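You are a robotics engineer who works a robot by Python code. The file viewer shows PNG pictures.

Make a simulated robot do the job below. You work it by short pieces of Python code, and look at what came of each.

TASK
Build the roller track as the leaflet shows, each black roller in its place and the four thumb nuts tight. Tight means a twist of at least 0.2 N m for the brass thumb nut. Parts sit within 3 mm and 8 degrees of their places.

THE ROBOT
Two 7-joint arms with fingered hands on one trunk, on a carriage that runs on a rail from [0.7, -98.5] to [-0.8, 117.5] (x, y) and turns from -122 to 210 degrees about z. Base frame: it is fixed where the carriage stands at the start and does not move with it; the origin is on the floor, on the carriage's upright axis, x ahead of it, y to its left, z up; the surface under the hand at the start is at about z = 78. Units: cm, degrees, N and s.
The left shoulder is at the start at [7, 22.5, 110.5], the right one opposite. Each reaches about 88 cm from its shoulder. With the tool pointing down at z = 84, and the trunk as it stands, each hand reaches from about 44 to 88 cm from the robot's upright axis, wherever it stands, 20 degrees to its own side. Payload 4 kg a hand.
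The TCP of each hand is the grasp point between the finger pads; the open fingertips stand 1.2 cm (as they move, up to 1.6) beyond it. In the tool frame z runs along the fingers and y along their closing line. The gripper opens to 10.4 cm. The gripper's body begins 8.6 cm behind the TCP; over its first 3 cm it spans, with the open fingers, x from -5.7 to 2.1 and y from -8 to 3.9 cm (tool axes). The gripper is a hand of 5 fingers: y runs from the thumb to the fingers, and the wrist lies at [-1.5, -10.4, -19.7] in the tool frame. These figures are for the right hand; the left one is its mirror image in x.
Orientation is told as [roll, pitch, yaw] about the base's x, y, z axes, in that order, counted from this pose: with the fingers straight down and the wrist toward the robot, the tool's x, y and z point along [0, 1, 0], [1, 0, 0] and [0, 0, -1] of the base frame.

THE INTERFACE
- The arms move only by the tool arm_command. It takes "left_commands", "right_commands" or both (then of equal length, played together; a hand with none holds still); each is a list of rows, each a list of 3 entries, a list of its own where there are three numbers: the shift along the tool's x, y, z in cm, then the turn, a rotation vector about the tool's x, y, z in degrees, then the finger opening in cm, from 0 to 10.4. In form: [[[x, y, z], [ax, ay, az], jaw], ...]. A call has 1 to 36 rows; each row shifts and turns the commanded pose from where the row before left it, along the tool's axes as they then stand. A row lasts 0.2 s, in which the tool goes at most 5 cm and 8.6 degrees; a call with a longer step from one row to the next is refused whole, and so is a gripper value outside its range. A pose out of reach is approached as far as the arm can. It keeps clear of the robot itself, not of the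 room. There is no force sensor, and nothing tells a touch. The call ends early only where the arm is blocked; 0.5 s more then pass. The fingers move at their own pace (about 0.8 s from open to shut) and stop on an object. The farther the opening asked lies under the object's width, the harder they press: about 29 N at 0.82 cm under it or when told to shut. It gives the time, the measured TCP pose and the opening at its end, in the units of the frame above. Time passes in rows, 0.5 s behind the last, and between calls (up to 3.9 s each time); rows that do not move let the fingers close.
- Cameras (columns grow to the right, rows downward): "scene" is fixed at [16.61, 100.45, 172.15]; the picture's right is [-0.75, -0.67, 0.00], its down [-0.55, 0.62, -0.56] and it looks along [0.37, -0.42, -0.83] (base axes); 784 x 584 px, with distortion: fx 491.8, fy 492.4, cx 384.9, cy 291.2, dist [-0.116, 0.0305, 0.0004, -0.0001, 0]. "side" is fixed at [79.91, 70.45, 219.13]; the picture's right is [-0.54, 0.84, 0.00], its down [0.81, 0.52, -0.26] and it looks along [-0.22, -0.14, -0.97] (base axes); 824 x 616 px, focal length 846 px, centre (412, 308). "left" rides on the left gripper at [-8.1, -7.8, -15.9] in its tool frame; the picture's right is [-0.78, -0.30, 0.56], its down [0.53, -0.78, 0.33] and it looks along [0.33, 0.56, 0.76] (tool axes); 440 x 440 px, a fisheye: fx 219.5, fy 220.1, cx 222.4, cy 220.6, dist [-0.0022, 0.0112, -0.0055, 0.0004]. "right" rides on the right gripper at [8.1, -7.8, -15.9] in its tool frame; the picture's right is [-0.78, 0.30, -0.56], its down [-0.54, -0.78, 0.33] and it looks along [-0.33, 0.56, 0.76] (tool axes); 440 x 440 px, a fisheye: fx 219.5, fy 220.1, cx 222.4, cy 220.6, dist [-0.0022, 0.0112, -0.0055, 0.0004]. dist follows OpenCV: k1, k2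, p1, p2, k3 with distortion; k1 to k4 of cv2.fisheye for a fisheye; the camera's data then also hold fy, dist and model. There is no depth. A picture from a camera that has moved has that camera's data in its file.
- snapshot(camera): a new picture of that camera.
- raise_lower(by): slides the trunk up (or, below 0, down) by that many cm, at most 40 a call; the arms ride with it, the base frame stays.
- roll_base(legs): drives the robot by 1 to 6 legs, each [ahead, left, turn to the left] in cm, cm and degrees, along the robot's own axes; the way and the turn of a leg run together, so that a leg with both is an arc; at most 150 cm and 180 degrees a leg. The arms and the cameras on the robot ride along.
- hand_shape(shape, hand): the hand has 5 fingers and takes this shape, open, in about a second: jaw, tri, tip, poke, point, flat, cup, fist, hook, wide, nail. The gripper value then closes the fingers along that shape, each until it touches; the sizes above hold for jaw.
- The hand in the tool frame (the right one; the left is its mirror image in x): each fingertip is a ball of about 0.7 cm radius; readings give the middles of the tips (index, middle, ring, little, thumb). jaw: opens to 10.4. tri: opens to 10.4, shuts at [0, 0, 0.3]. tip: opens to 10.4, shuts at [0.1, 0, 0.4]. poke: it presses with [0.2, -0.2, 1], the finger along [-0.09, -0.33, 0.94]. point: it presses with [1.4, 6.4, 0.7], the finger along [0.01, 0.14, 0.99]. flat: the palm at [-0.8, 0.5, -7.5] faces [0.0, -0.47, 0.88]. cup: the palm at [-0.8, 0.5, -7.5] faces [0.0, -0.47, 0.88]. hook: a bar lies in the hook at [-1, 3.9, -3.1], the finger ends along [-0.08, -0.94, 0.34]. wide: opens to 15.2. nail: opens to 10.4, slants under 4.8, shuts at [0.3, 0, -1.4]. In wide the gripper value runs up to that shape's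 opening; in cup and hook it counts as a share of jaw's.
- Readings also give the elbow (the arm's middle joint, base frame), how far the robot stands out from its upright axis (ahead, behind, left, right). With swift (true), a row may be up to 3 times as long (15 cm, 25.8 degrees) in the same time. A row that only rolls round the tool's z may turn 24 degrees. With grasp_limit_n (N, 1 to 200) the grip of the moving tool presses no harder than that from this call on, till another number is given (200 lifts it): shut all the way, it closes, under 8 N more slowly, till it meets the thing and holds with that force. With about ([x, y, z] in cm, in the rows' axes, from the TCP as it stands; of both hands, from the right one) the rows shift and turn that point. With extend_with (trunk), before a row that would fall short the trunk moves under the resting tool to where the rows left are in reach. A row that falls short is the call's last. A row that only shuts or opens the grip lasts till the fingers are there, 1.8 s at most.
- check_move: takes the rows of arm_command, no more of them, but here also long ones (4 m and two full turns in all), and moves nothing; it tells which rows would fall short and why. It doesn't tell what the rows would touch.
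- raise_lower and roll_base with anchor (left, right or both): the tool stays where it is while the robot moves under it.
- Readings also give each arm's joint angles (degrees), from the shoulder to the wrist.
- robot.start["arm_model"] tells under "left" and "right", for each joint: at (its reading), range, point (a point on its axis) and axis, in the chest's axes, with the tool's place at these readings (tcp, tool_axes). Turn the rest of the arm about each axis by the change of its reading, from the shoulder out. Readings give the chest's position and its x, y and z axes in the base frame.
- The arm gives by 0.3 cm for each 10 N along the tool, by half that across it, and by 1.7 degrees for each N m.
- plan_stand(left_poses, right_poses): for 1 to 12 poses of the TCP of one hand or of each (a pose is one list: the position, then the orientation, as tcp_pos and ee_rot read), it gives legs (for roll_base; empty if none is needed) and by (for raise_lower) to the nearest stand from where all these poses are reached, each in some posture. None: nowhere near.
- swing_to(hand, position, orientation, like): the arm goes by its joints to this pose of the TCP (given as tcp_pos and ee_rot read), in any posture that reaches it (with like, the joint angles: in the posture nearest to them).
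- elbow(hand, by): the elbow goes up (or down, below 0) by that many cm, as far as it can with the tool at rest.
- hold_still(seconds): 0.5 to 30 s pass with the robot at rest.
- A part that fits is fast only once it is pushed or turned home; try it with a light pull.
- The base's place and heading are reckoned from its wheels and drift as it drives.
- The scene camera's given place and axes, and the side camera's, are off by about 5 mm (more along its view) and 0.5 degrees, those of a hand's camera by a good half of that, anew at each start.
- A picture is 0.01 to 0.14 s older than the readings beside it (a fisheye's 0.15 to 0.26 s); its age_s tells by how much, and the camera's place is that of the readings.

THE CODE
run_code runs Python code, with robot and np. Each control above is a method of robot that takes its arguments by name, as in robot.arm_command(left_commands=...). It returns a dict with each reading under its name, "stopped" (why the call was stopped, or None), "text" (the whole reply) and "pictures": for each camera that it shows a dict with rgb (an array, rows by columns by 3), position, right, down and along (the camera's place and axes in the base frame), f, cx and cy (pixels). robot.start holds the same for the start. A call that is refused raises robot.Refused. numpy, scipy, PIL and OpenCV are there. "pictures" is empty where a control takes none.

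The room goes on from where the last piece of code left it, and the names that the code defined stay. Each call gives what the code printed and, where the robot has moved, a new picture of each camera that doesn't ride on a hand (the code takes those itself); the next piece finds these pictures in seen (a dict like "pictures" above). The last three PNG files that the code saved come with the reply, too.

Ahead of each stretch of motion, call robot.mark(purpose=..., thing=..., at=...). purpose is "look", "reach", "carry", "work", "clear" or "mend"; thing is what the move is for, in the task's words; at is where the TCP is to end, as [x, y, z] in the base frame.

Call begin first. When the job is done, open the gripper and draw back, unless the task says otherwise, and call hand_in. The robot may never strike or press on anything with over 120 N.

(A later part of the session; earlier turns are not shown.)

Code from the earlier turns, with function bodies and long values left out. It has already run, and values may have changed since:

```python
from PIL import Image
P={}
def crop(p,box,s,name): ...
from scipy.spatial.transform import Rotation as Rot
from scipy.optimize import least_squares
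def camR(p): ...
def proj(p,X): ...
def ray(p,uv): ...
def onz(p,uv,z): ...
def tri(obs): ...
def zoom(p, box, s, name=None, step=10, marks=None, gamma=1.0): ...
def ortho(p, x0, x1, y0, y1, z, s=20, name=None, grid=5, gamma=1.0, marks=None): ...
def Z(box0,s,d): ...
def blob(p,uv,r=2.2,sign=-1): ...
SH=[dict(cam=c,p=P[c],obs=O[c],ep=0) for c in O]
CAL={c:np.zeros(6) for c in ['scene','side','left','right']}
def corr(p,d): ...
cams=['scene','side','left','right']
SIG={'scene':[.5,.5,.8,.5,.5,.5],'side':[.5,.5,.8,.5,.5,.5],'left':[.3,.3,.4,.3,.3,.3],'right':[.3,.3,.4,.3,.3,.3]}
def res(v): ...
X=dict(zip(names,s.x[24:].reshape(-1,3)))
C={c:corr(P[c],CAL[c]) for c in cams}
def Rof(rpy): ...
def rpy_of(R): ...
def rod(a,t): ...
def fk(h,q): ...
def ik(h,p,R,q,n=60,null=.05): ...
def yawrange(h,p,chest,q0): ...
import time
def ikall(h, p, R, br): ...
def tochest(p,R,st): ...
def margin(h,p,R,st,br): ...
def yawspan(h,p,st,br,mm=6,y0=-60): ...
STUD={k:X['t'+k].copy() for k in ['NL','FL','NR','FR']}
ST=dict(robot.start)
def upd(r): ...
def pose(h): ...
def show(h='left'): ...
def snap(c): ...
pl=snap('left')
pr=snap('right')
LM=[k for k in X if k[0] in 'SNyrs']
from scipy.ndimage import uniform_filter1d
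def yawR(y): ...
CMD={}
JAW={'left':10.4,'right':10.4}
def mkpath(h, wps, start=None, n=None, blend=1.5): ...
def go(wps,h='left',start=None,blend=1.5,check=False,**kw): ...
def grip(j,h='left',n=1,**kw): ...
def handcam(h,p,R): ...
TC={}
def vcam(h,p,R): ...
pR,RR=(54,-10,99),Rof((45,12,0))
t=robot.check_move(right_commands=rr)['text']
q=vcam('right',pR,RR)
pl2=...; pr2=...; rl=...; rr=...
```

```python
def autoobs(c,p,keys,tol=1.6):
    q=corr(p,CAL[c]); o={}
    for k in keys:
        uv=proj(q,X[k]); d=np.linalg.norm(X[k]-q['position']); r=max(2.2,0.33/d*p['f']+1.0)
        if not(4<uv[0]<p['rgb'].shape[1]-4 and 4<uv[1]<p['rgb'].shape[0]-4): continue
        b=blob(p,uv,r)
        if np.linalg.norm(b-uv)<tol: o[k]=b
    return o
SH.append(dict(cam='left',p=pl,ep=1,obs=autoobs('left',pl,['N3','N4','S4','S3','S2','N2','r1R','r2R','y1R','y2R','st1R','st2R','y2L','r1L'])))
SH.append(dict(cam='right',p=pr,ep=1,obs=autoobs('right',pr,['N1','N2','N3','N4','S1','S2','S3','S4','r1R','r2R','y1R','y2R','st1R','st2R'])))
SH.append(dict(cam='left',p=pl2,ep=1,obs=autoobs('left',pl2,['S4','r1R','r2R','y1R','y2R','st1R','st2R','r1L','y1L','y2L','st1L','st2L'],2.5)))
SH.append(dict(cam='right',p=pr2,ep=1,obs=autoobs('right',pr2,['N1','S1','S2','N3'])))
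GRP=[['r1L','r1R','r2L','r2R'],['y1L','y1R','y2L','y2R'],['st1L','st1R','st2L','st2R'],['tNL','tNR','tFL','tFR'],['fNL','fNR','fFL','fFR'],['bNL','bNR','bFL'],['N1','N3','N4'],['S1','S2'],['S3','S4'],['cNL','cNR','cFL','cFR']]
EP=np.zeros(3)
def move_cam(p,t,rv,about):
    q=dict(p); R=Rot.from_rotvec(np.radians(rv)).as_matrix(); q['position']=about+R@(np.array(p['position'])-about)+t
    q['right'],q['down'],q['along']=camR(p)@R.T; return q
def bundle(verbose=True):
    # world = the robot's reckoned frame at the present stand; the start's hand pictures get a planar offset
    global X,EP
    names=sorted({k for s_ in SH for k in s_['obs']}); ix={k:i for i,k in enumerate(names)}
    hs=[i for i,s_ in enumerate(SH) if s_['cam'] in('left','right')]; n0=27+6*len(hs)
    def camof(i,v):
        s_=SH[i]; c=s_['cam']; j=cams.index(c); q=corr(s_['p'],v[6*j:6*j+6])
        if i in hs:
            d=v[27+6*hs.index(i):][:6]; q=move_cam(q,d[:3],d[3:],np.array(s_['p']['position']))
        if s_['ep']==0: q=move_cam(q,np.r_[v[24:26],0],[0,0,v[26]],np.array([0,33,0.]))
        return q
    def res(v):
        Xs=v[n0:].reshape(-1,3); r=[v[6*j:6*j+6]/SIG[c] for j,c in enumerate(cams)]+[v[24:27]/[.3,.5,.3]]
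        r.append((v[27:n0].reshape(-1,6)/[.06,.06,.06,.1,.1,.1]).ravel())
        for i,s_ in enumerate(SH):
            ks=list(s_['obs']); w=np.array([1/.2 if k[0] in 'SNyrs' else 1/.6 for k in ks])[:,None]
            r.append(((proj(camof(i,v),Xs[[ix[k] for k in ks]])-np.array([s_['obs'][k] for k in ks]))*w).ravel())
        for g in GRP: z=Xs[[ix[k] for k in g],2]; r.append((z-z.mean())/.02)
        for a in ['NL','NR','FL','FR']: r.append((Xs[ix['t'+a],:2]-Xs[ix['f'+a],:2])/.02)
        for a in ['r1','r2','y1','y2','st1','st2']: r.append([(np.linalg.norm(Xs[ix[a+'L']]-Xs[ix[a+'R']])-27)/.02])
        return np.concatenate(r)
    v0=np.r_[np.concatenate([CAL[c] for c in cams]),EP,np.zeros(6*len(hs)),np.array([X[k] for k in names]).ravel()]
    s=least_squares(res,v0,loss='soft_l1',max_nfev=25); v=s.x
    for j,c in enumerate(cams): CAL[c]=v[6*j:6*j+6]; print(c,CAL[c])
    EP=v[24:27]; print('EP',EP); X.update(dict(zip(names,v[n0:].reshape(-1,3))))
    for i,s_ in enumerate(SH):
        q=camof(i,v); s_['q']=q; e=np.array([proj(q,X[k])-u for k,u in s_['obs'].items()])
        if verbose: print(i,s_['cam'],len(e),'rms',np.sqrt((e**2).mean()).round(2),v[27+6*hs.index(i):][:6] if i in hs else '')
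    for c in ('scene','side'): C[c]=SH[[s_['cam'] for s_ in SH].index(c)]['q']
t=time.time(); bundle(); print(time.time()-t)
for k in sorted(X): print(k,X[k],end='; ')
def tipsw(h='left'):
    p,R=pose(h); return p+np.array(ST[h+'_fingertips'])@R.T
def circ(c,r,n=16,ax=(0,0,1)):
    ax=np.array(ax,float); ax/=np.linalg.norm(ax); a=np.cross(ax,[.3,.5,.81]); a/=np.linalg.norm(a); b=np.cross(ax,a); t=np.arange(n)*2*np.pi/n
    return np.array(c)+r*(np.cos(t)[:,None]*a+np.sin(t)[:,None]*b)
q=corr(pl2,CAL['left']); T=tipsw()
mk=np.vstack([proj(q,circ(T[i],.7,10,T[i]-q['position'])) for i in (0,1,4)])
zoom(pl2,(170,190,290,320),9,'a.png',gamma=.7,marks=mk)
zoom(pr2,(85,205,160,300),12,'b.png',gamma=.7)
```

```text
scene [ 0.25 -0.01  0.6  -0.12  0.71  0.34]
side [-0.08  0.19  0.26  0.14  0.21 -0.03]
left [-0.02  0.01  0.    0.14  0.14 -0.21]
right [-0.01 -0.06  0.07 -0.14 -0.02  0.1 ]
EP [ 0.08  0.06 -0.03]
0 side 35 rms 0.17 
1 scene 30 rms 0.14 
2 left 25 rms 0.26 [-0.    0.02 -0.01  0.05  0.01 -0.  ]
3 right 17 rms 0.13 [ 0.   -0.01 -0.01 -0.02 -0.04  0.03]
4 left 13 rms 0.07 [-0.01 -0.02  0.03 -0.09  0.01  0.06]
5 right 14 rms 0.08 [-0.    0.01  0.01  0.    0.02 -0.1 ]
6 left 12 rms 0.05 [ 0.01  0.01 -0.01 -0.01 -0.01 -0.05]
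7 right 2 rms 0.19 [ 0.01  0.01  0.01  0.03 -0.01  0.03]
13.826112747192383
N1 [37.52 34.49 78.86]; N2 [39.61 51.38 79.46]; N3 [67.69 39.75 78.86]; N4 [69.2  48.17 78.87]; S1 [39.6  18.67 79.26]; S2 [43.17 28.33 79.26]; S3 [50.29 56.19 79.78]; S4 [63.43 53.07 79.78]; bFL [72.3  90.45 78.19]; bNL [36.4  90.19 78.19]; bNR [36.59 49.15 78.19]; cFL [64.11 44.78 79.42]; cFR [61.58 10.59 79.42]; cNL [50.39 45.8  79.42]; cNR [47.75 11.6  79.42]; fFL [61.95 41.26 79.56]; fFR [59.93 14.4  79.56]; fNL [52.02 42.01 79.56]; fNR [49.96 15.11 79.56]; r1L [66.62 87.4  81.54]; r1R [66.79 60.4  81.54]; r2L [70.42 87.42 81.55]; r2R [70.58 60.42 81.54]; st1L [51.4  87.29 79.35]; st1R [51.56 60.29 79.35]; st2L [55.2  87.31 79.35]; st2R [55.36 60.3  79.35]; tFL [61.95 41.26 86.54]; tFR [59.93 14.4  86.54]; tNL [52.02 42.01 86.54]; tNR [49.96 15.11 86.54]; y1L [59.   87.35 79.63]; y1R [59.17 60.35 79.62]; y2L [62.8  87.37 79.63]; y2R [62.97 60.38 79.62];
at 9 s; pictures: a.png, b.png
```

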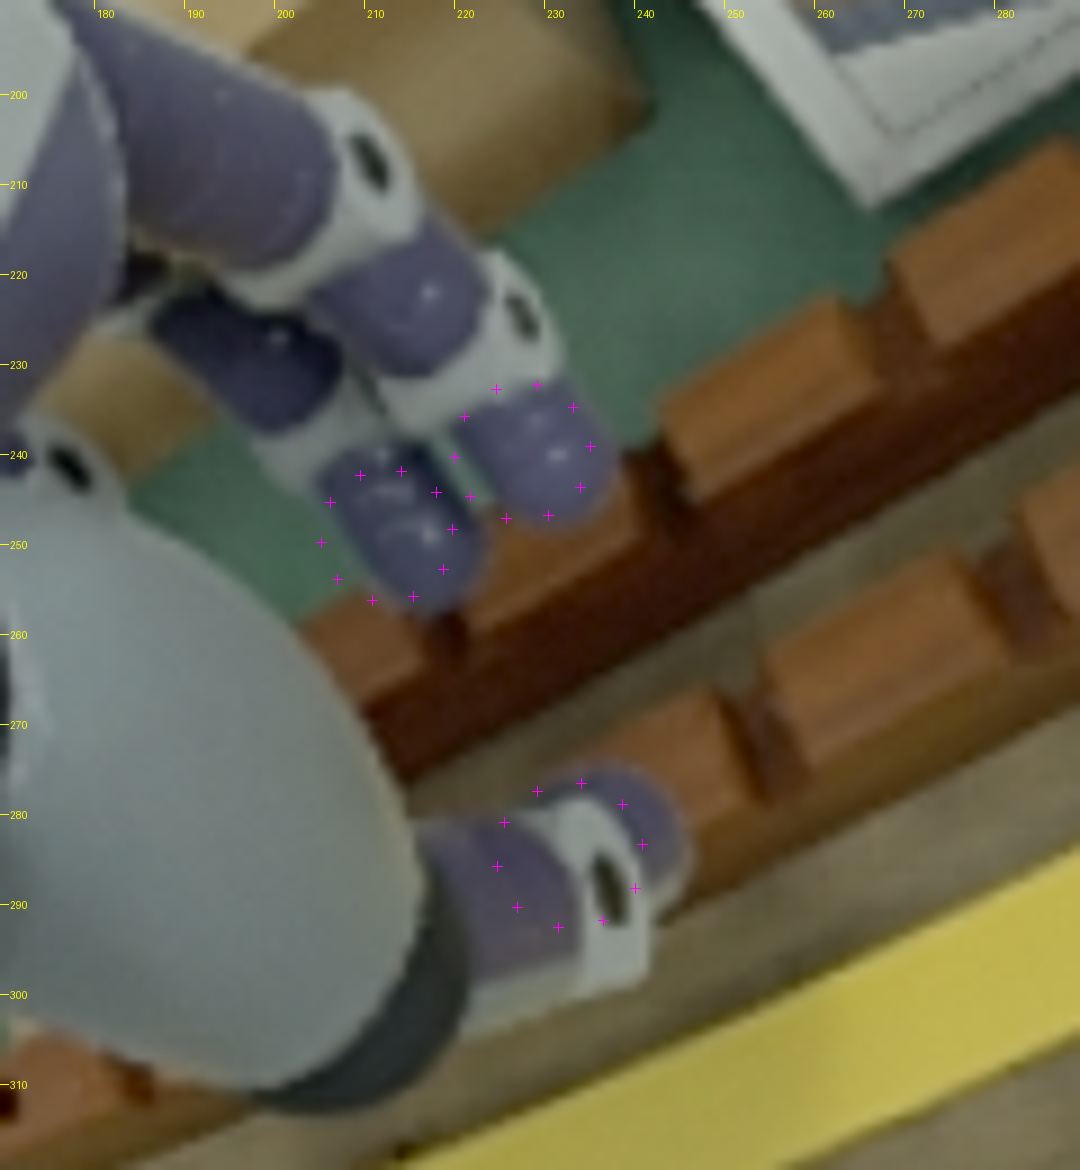

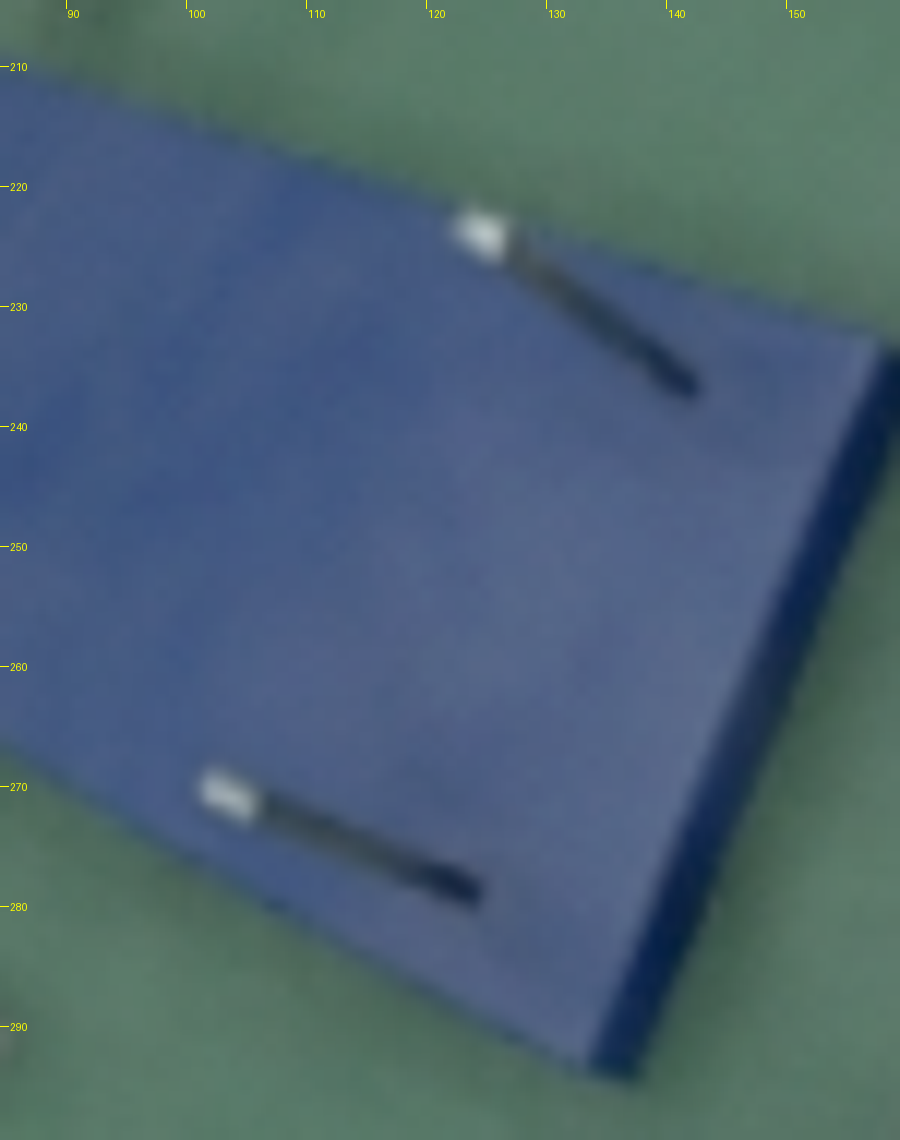

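```python
def tipmarks(q,T,idx=(0,1,4),r=.7): return np.vstack([proj(q,circ(T[i],r,10,T[i]-q['position'])) for i in idx])
def tips0(h):
    s_=robot.start; return np.array(s_[h+'_tcp_pos'])+np.array(s_[h+'_fingertips'])@Rof(s_[h+'_ee_rot']).T
a=zoom(P['left'],(185,180,275,345),6,gamma=.7,marks=tipmarks(corr(P['left'],CAL['left']),tips0('left'),(0,4)))
b=zoom(P['right'],(170,180,260,345),6,gamma=.7,marks=tipmarks(corr(P['right'],CAL['right']),tips0('right'),(0,4)))
def hcat(ims,name):
    W=sum(i.width for i in ims); H=max(i.height for i in ims); o=Image.new('RGB',(W,H)); x=0
    for i in ims: o.paste(i,(x,0)); x+=i.width
    o.save(name)
hcat([a,b],'a.png')
def fx(c,p=None):
    q=dict(C[c]); q['rgb']=(p or snap(c))['rgb']; return q
sd=fx('side'); sc=fx('scene')
a=zoom(sd,(0,45,105,155),7,gamma=.7,marks=tipmarks(sd,tipsw('right'),(0,1,4)))
b=zoom(sd,(440,450,520,520),7,gamma=.7,marks=tipmarks(sd,tipsw('left')))
hcat([a,b],'b.png')
T0=tips0('left')+[EP[0],EP[1],0]
a=zoom(C['side'],(395,205,455,255),10,gamma=.7,marks=tipmarks(C['side'],T0,(0,1,2)))
b=zoom(C['scene'],(425,215,525,275),8,gamma=.7,marks=tipmarks(C['scene'],T0,(2,4)))
hcat([a,b],'c.png')
```

```text
at 9 s; pictures: a.png, b.png, c.png
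```

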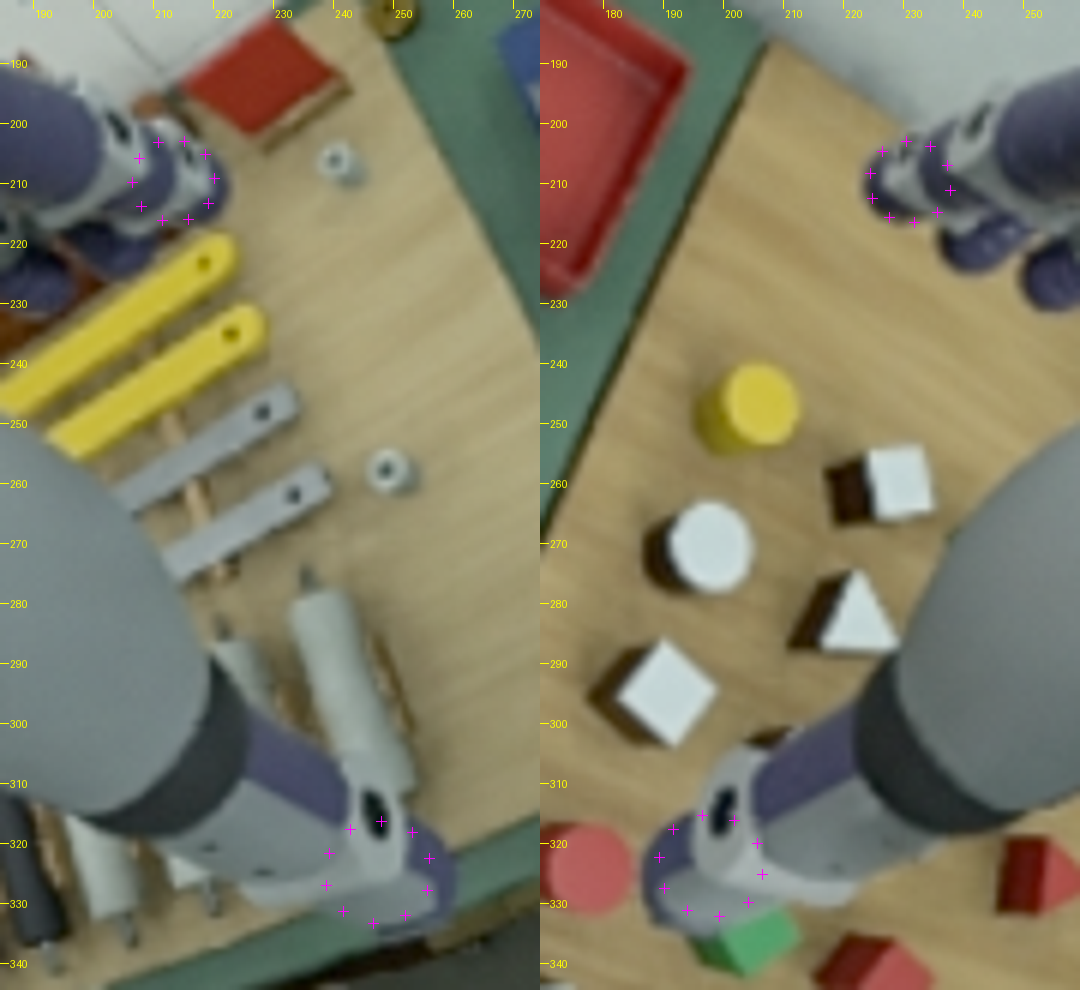

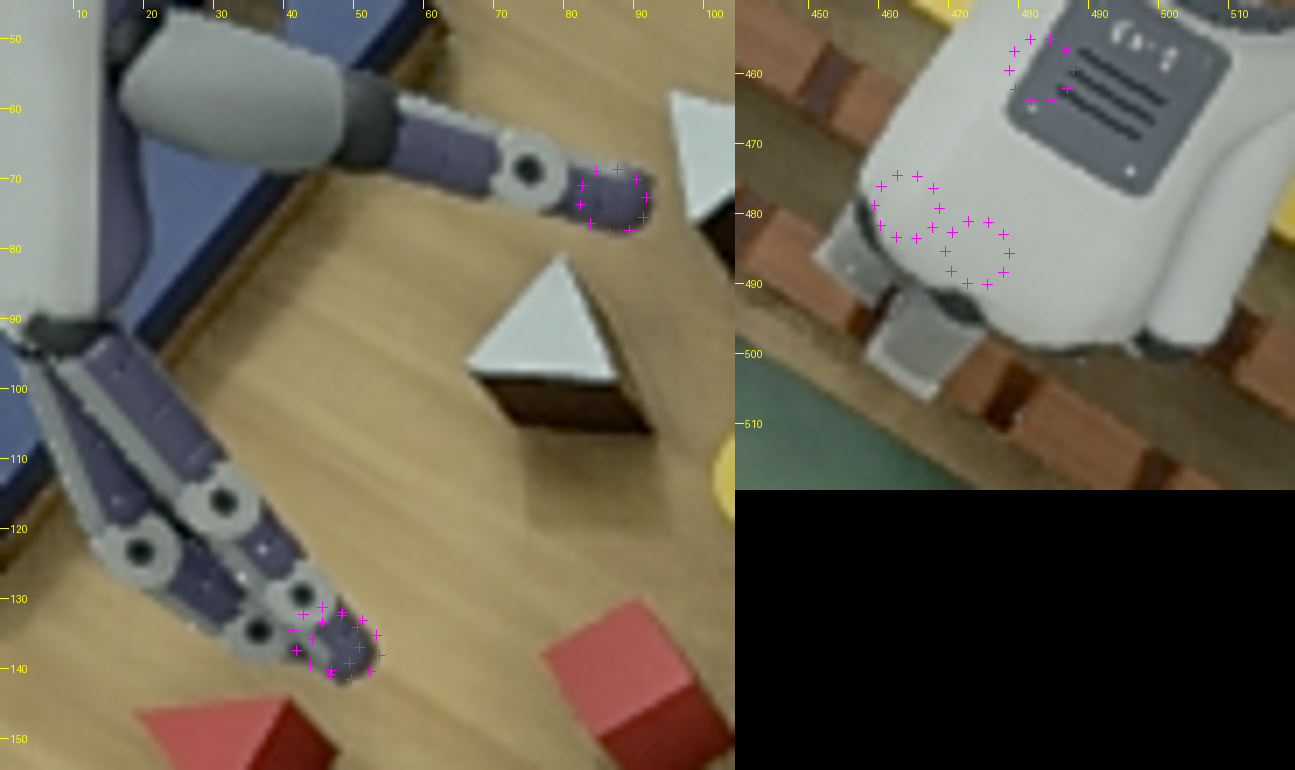

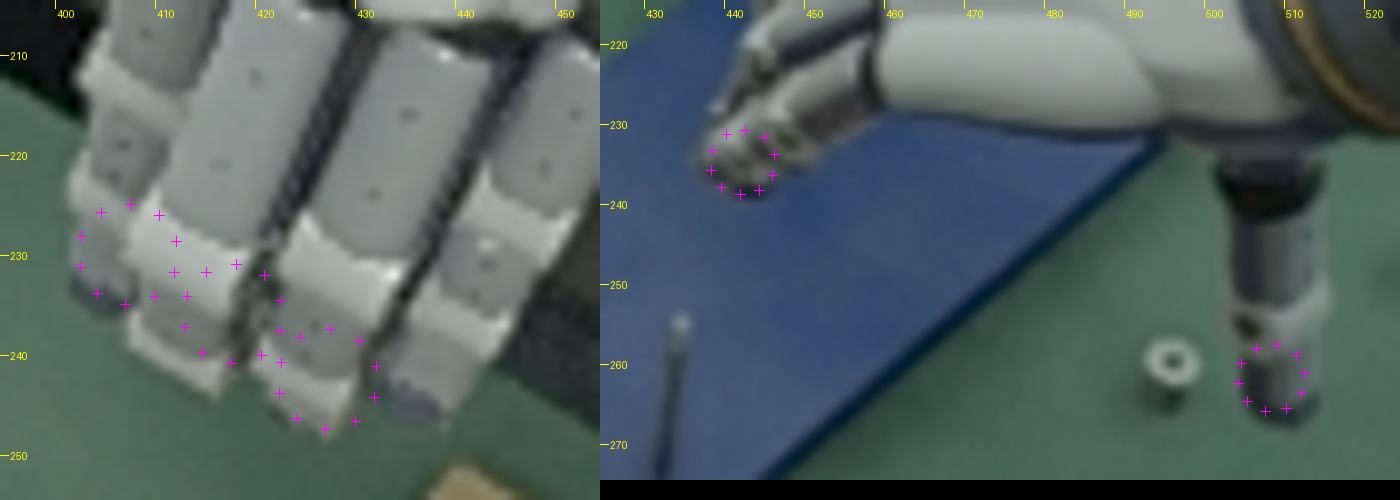

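```python
def barpose(k):
    a,b=X[k+'L'],X[k+'R']; d=a-b; return (a+b)/2,np.degrees(np.arctan2(-d[0],d[1]))
c,y=barpose('r1'); print(c,y)
robot.mark(purpose='reach',thing='brown rail',at=[c[0],c[1],80.7])
go([((c[0],c[1],83.5),y,2.3,2.5),((c[0],c[1],80.7),y,2.3,1.5)])
pa=snap('left')
grip(0,grasp_limit_n=20)
pb=snap('left')
hcat([zoom(pa,(160,130,400,340),3.5,step=20,gamma=.7),zoom(pb,(160,130,400,340),3.5,step=20,gamma=.7)],'a.png')
```

```text
[66.7  73.9  81.54] 0.3604976605876017
rows 5 err [ 0.08 -0.09  1.25] [ 0.41 -1.7  -0.15]
t 10.2 stopped None pos [66.78, 73.81, 81.95] rot [0.4, -1.7, 0.2] w 2.31 q [8.4, 51.0, 0.2, 78.9, 44.9, -53.3, 8.1] elbow [24.29, 76.96, 101.7] chest [-0.5, 32.9, 122.39]
  tips [[-0.88, 1.81, 0.42], [0.91, 1.38, 0.12], [2.51, -0.67, -5.49], [3.75, -0.9, -6.27], [0.02, -1.98, 0.3]]
t 11.1 stopped None pos [67.0, 73.86, 82.05] rot [0.4, -2.0, 0.1] w 1.39 q [8.6, 50.9, 0.2, 78.7, 44.8, -53.1, 8.0] elbow [24.27, 77.34, 101.49] chest [-0.46, 32.89, 122.38]
  tips [[-0.9, 0.96, 0.4], [0.85, 1.08, 0.17], [2.53, -0.76, -5.57], [3.75, -0.9, -6.27], [0.0, -1.78, 0.25]]
at 11 s; pictures: scene, side, a.png
```

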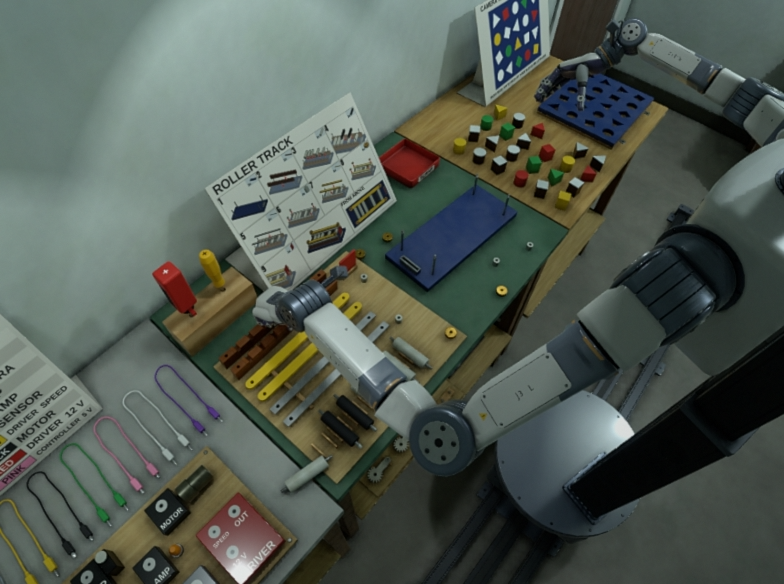

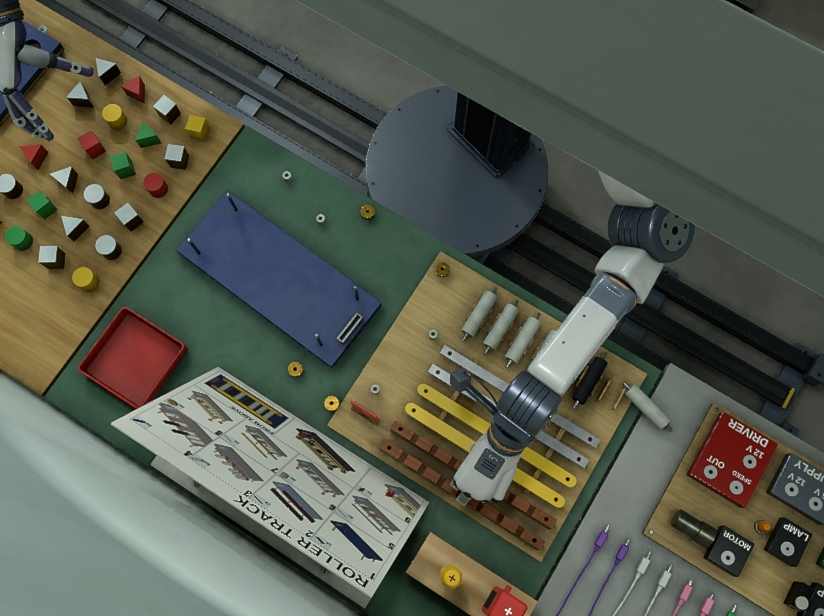

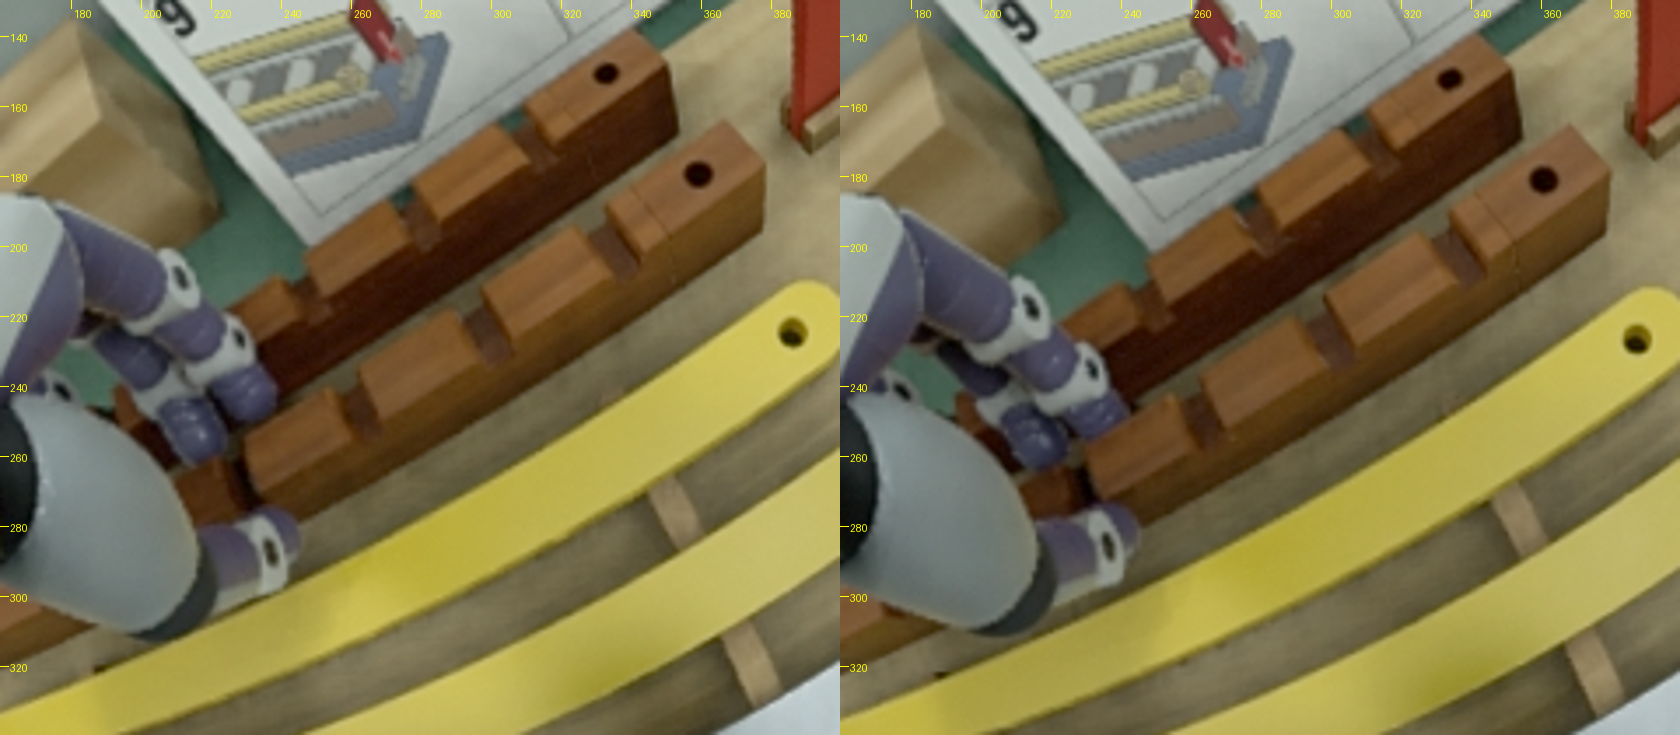

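```python
sd=fx('side'); sc=fx('scene')
hcat([zoom(pl2,(170,195,260,300),6,gamma=.55),zoom(pa,(170,195,260,300),6,gamma=.55),zoom(pb,(170,195,260,300),6,gamma=.55)],'a.png')
hcat([zoom(sd,(430,455,520,525),8,gamma=.6),zoom(sc,(235,275,315,345),8,gamma=.6)],'b.png')
for k in ['r1L','r1R','r2L','r2R']:
    u=proj(sd,X[k]); print(k,(onz(sd,blob(sd,u),81.54)-X[k]).round(2))
```

```text
r1L [ 0.41  0.   -0.  ]
r1R [ 0.45  0.   -0.  ]
r2L [-0.34 -0.02 -0.01]
r2R [-0.36 -0.03 -0.  ]
at 11 s; pictures: a.png, b.png
```

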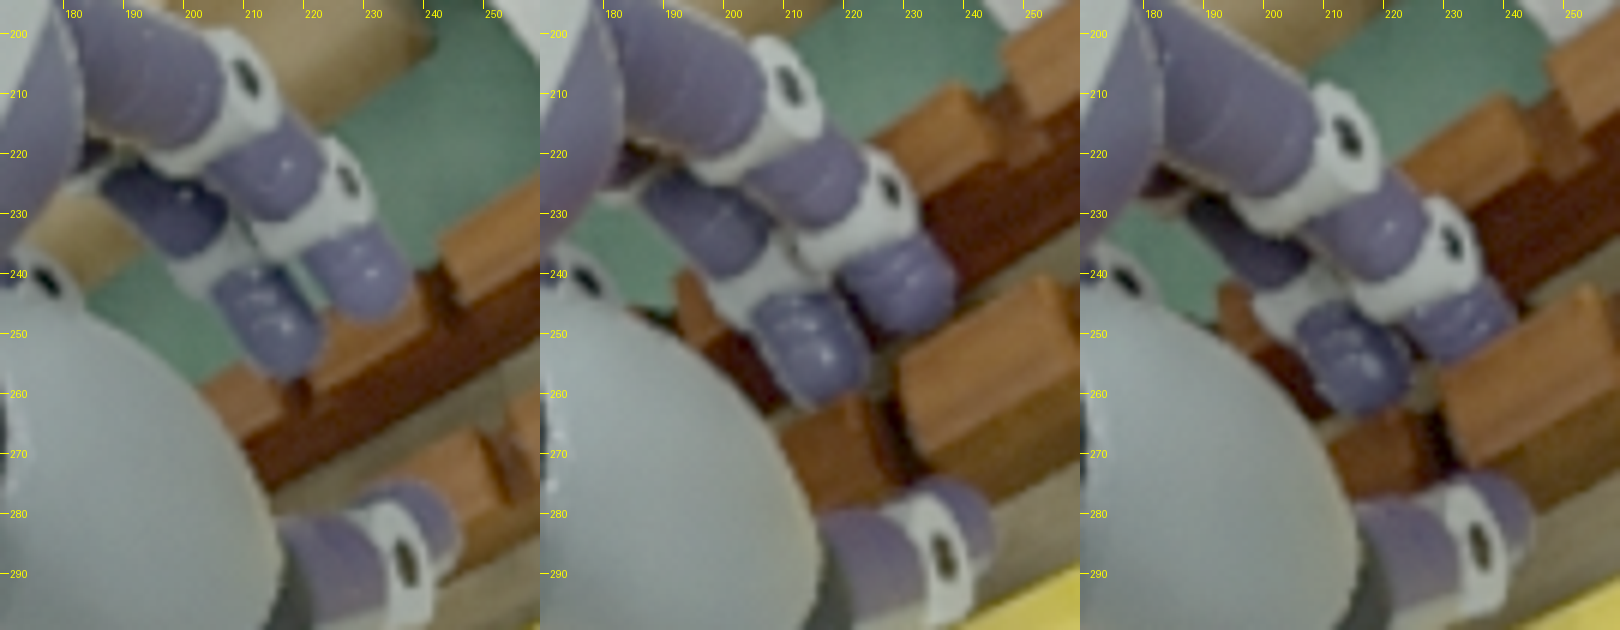

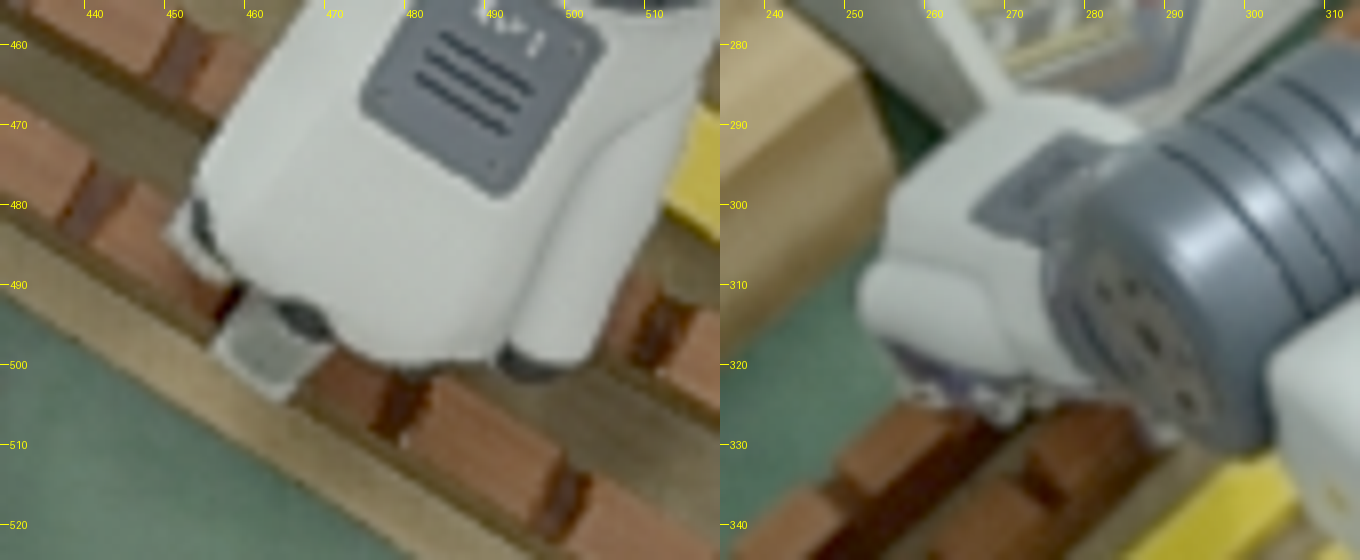

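```python
mk=[X[k] for k in ['r1L','r1R','r2L','r2R']]
a=ortho(C['side'],62,74,56,92,81.54,40,grid=1,gamma=.8,marks=mk); b=ortho(sd,62,74,56,92,81.54,40,grid=1,gamma=.8,marks=mk)
def vcat(ims,name):
    W=max(i.width for i in ims); H=sum(i.height for i in ims); o=Image.new('RGB',(W,H)); y=0
    for i in ims: o.paste(i,(0,y)); y+=i.height
    o.save(name)
vcat([a,b],'a.png')
a=ortho(C['scene'],62,74,56,92,81.54,40,grid=1,gamma=.8,marks=mk); b=ortho(sc,62,74,56,92,81.54,40,grid=1,gamma=.8,marks=mk)
vcat([a,b],'b.png')
vcat([ortho(corr(p,CAL['left']),62,74,56,92,81.54,40,grid=1,gamma=.7,marks=mk) for p in (pl2,pa,pb)],'c.png')
```

```text
at 11 s; pictures: a.png, b.png, c.png
```

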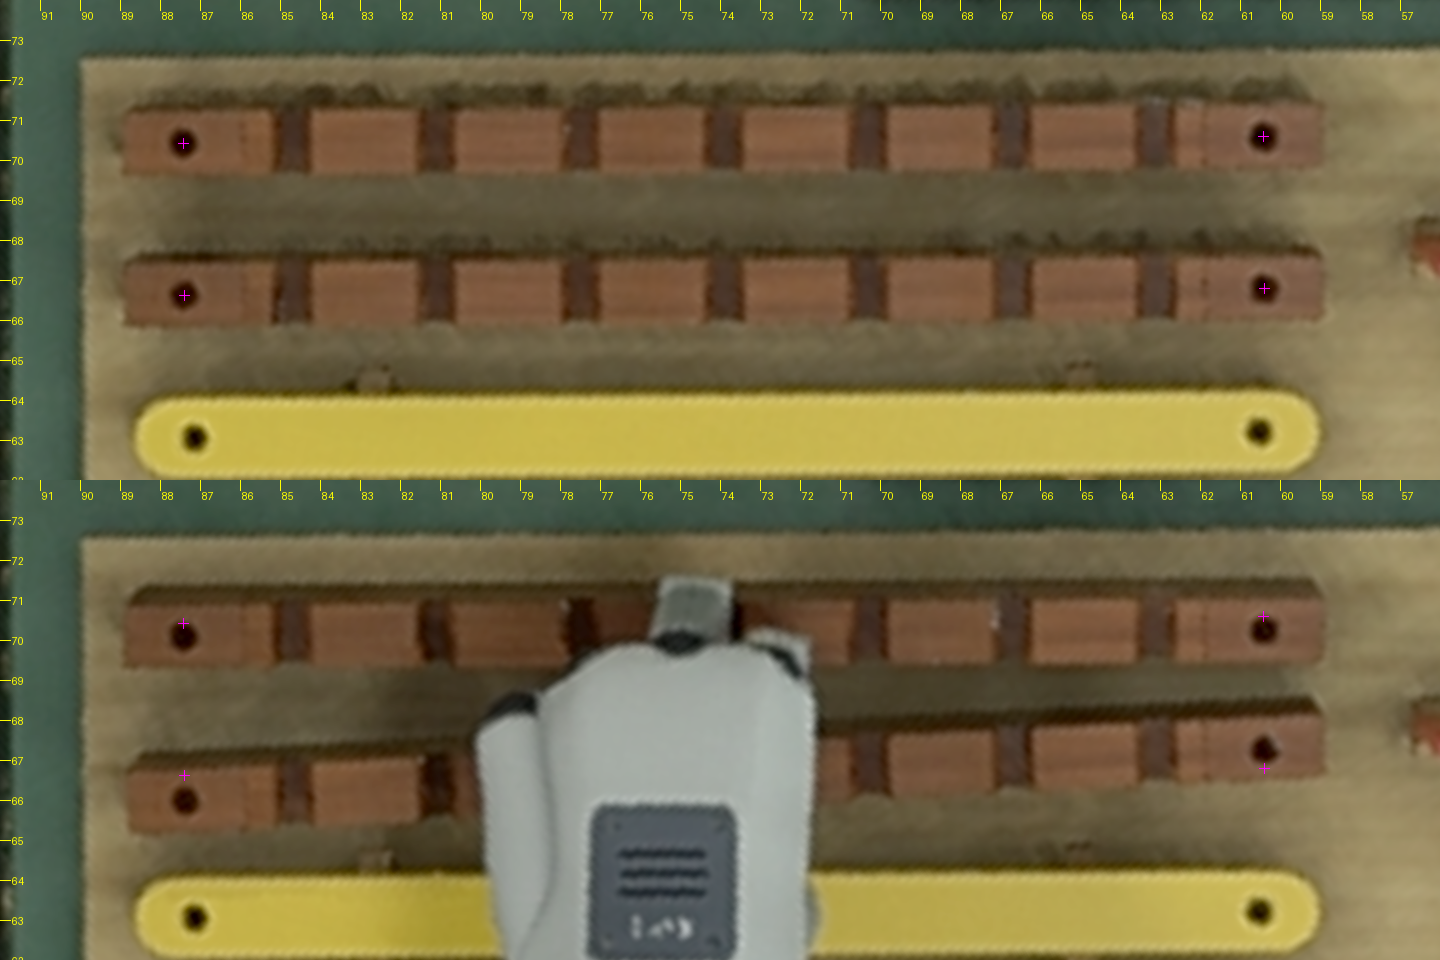

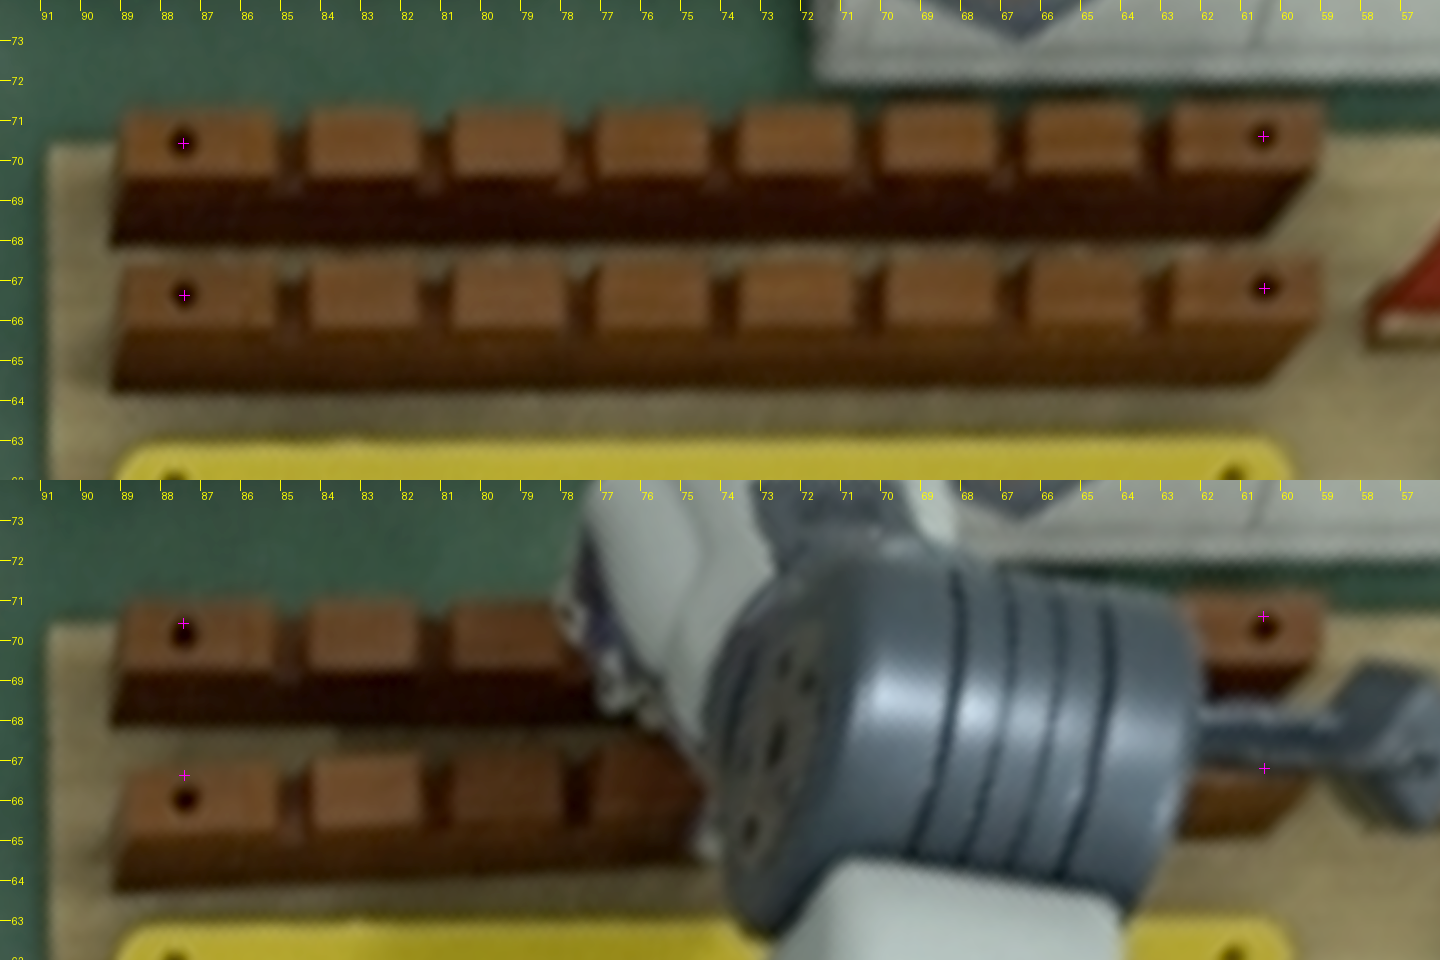

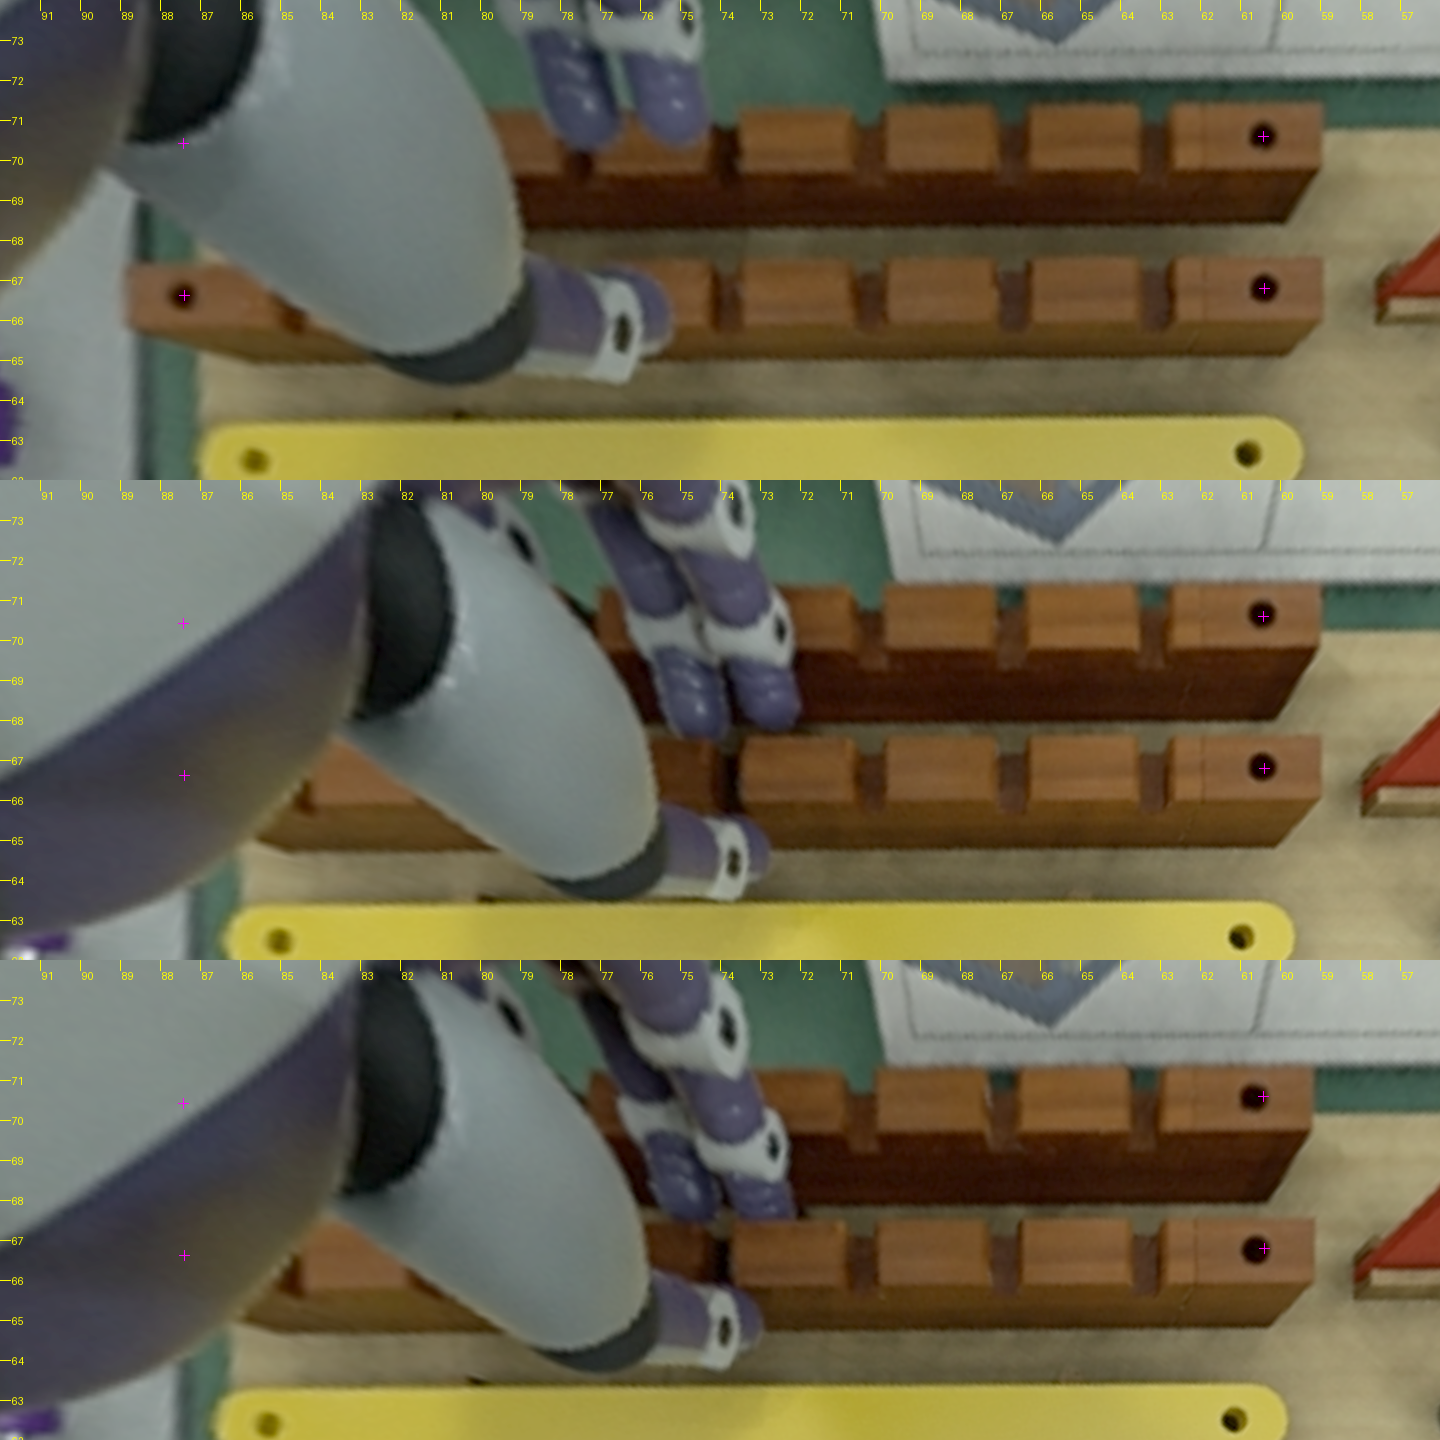

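```python
robot.mark(purpose='mend',thing='brown rail',at=[66.7,73.9,84.5])
rows=[[[0,0,-.7],[0,0,0],0],[[0,0,-.7],[0,0,0],0],[[0,0,-.2],[0,0,0],2.6],[[0,0,-.3],[0,0,0],2.6],[[0,0,-.9],[0,0,0],2.6],[[0,0,-1.0],[0,0,0],2.6]]
upd(robot.arm_command(left_commands=rows)); show()
upd(robot.hand_shape(shape='tip',hand='left')); JAW['left']=10.4; show()
sd=fx('side'); sc=fx('scene'); pa=snap('left')
vcat([ortho(q,62,74,56,92,81.54,40,grid=1,gamma=.8,marks=mk) for q in (sd,sc,corr(pa,CAL['left']))],'a.png')
```

```text
t 13.1 stopped None pos [66.5, 73.73, 84.5] rot [0.1, 0.0, 0.2] w 2.74 q [8.5, 53.4, 1.3, 82.3, 46.6, -58.3, 9.6] elbow [24.29, 78.07, 102.77] chest [-0.21, 33.01, 122.38]
  tips [[-0.86, 1.99, 0.39], [0.77, 1.98, 0.29], [2.53, -0.76, -5.57], [3.57, -0.98, -6.33], [0.04, -2.13, 0.3]]
t 14.0 stopped None pos [66.49, 73.82, 84.34] rot [0.1, 0.0, 0.2] w 9.18 q [8.5, 53.4, 1.3, 82.2, 46.6, -58.3, 9.6] elbow [24.29, 78.07, 102.77] chest [-0.21, 33.02, 122.38]
  tips [[-0.12, 5.82, 0.21], [0.94, -0.54, -4.26], [2.54, -0.61, -5.5], [3.56, -0.85, -6.23], [-0.09, -5.89, 0.23]]
at 14 s; pictures: scene, side, a.png
```

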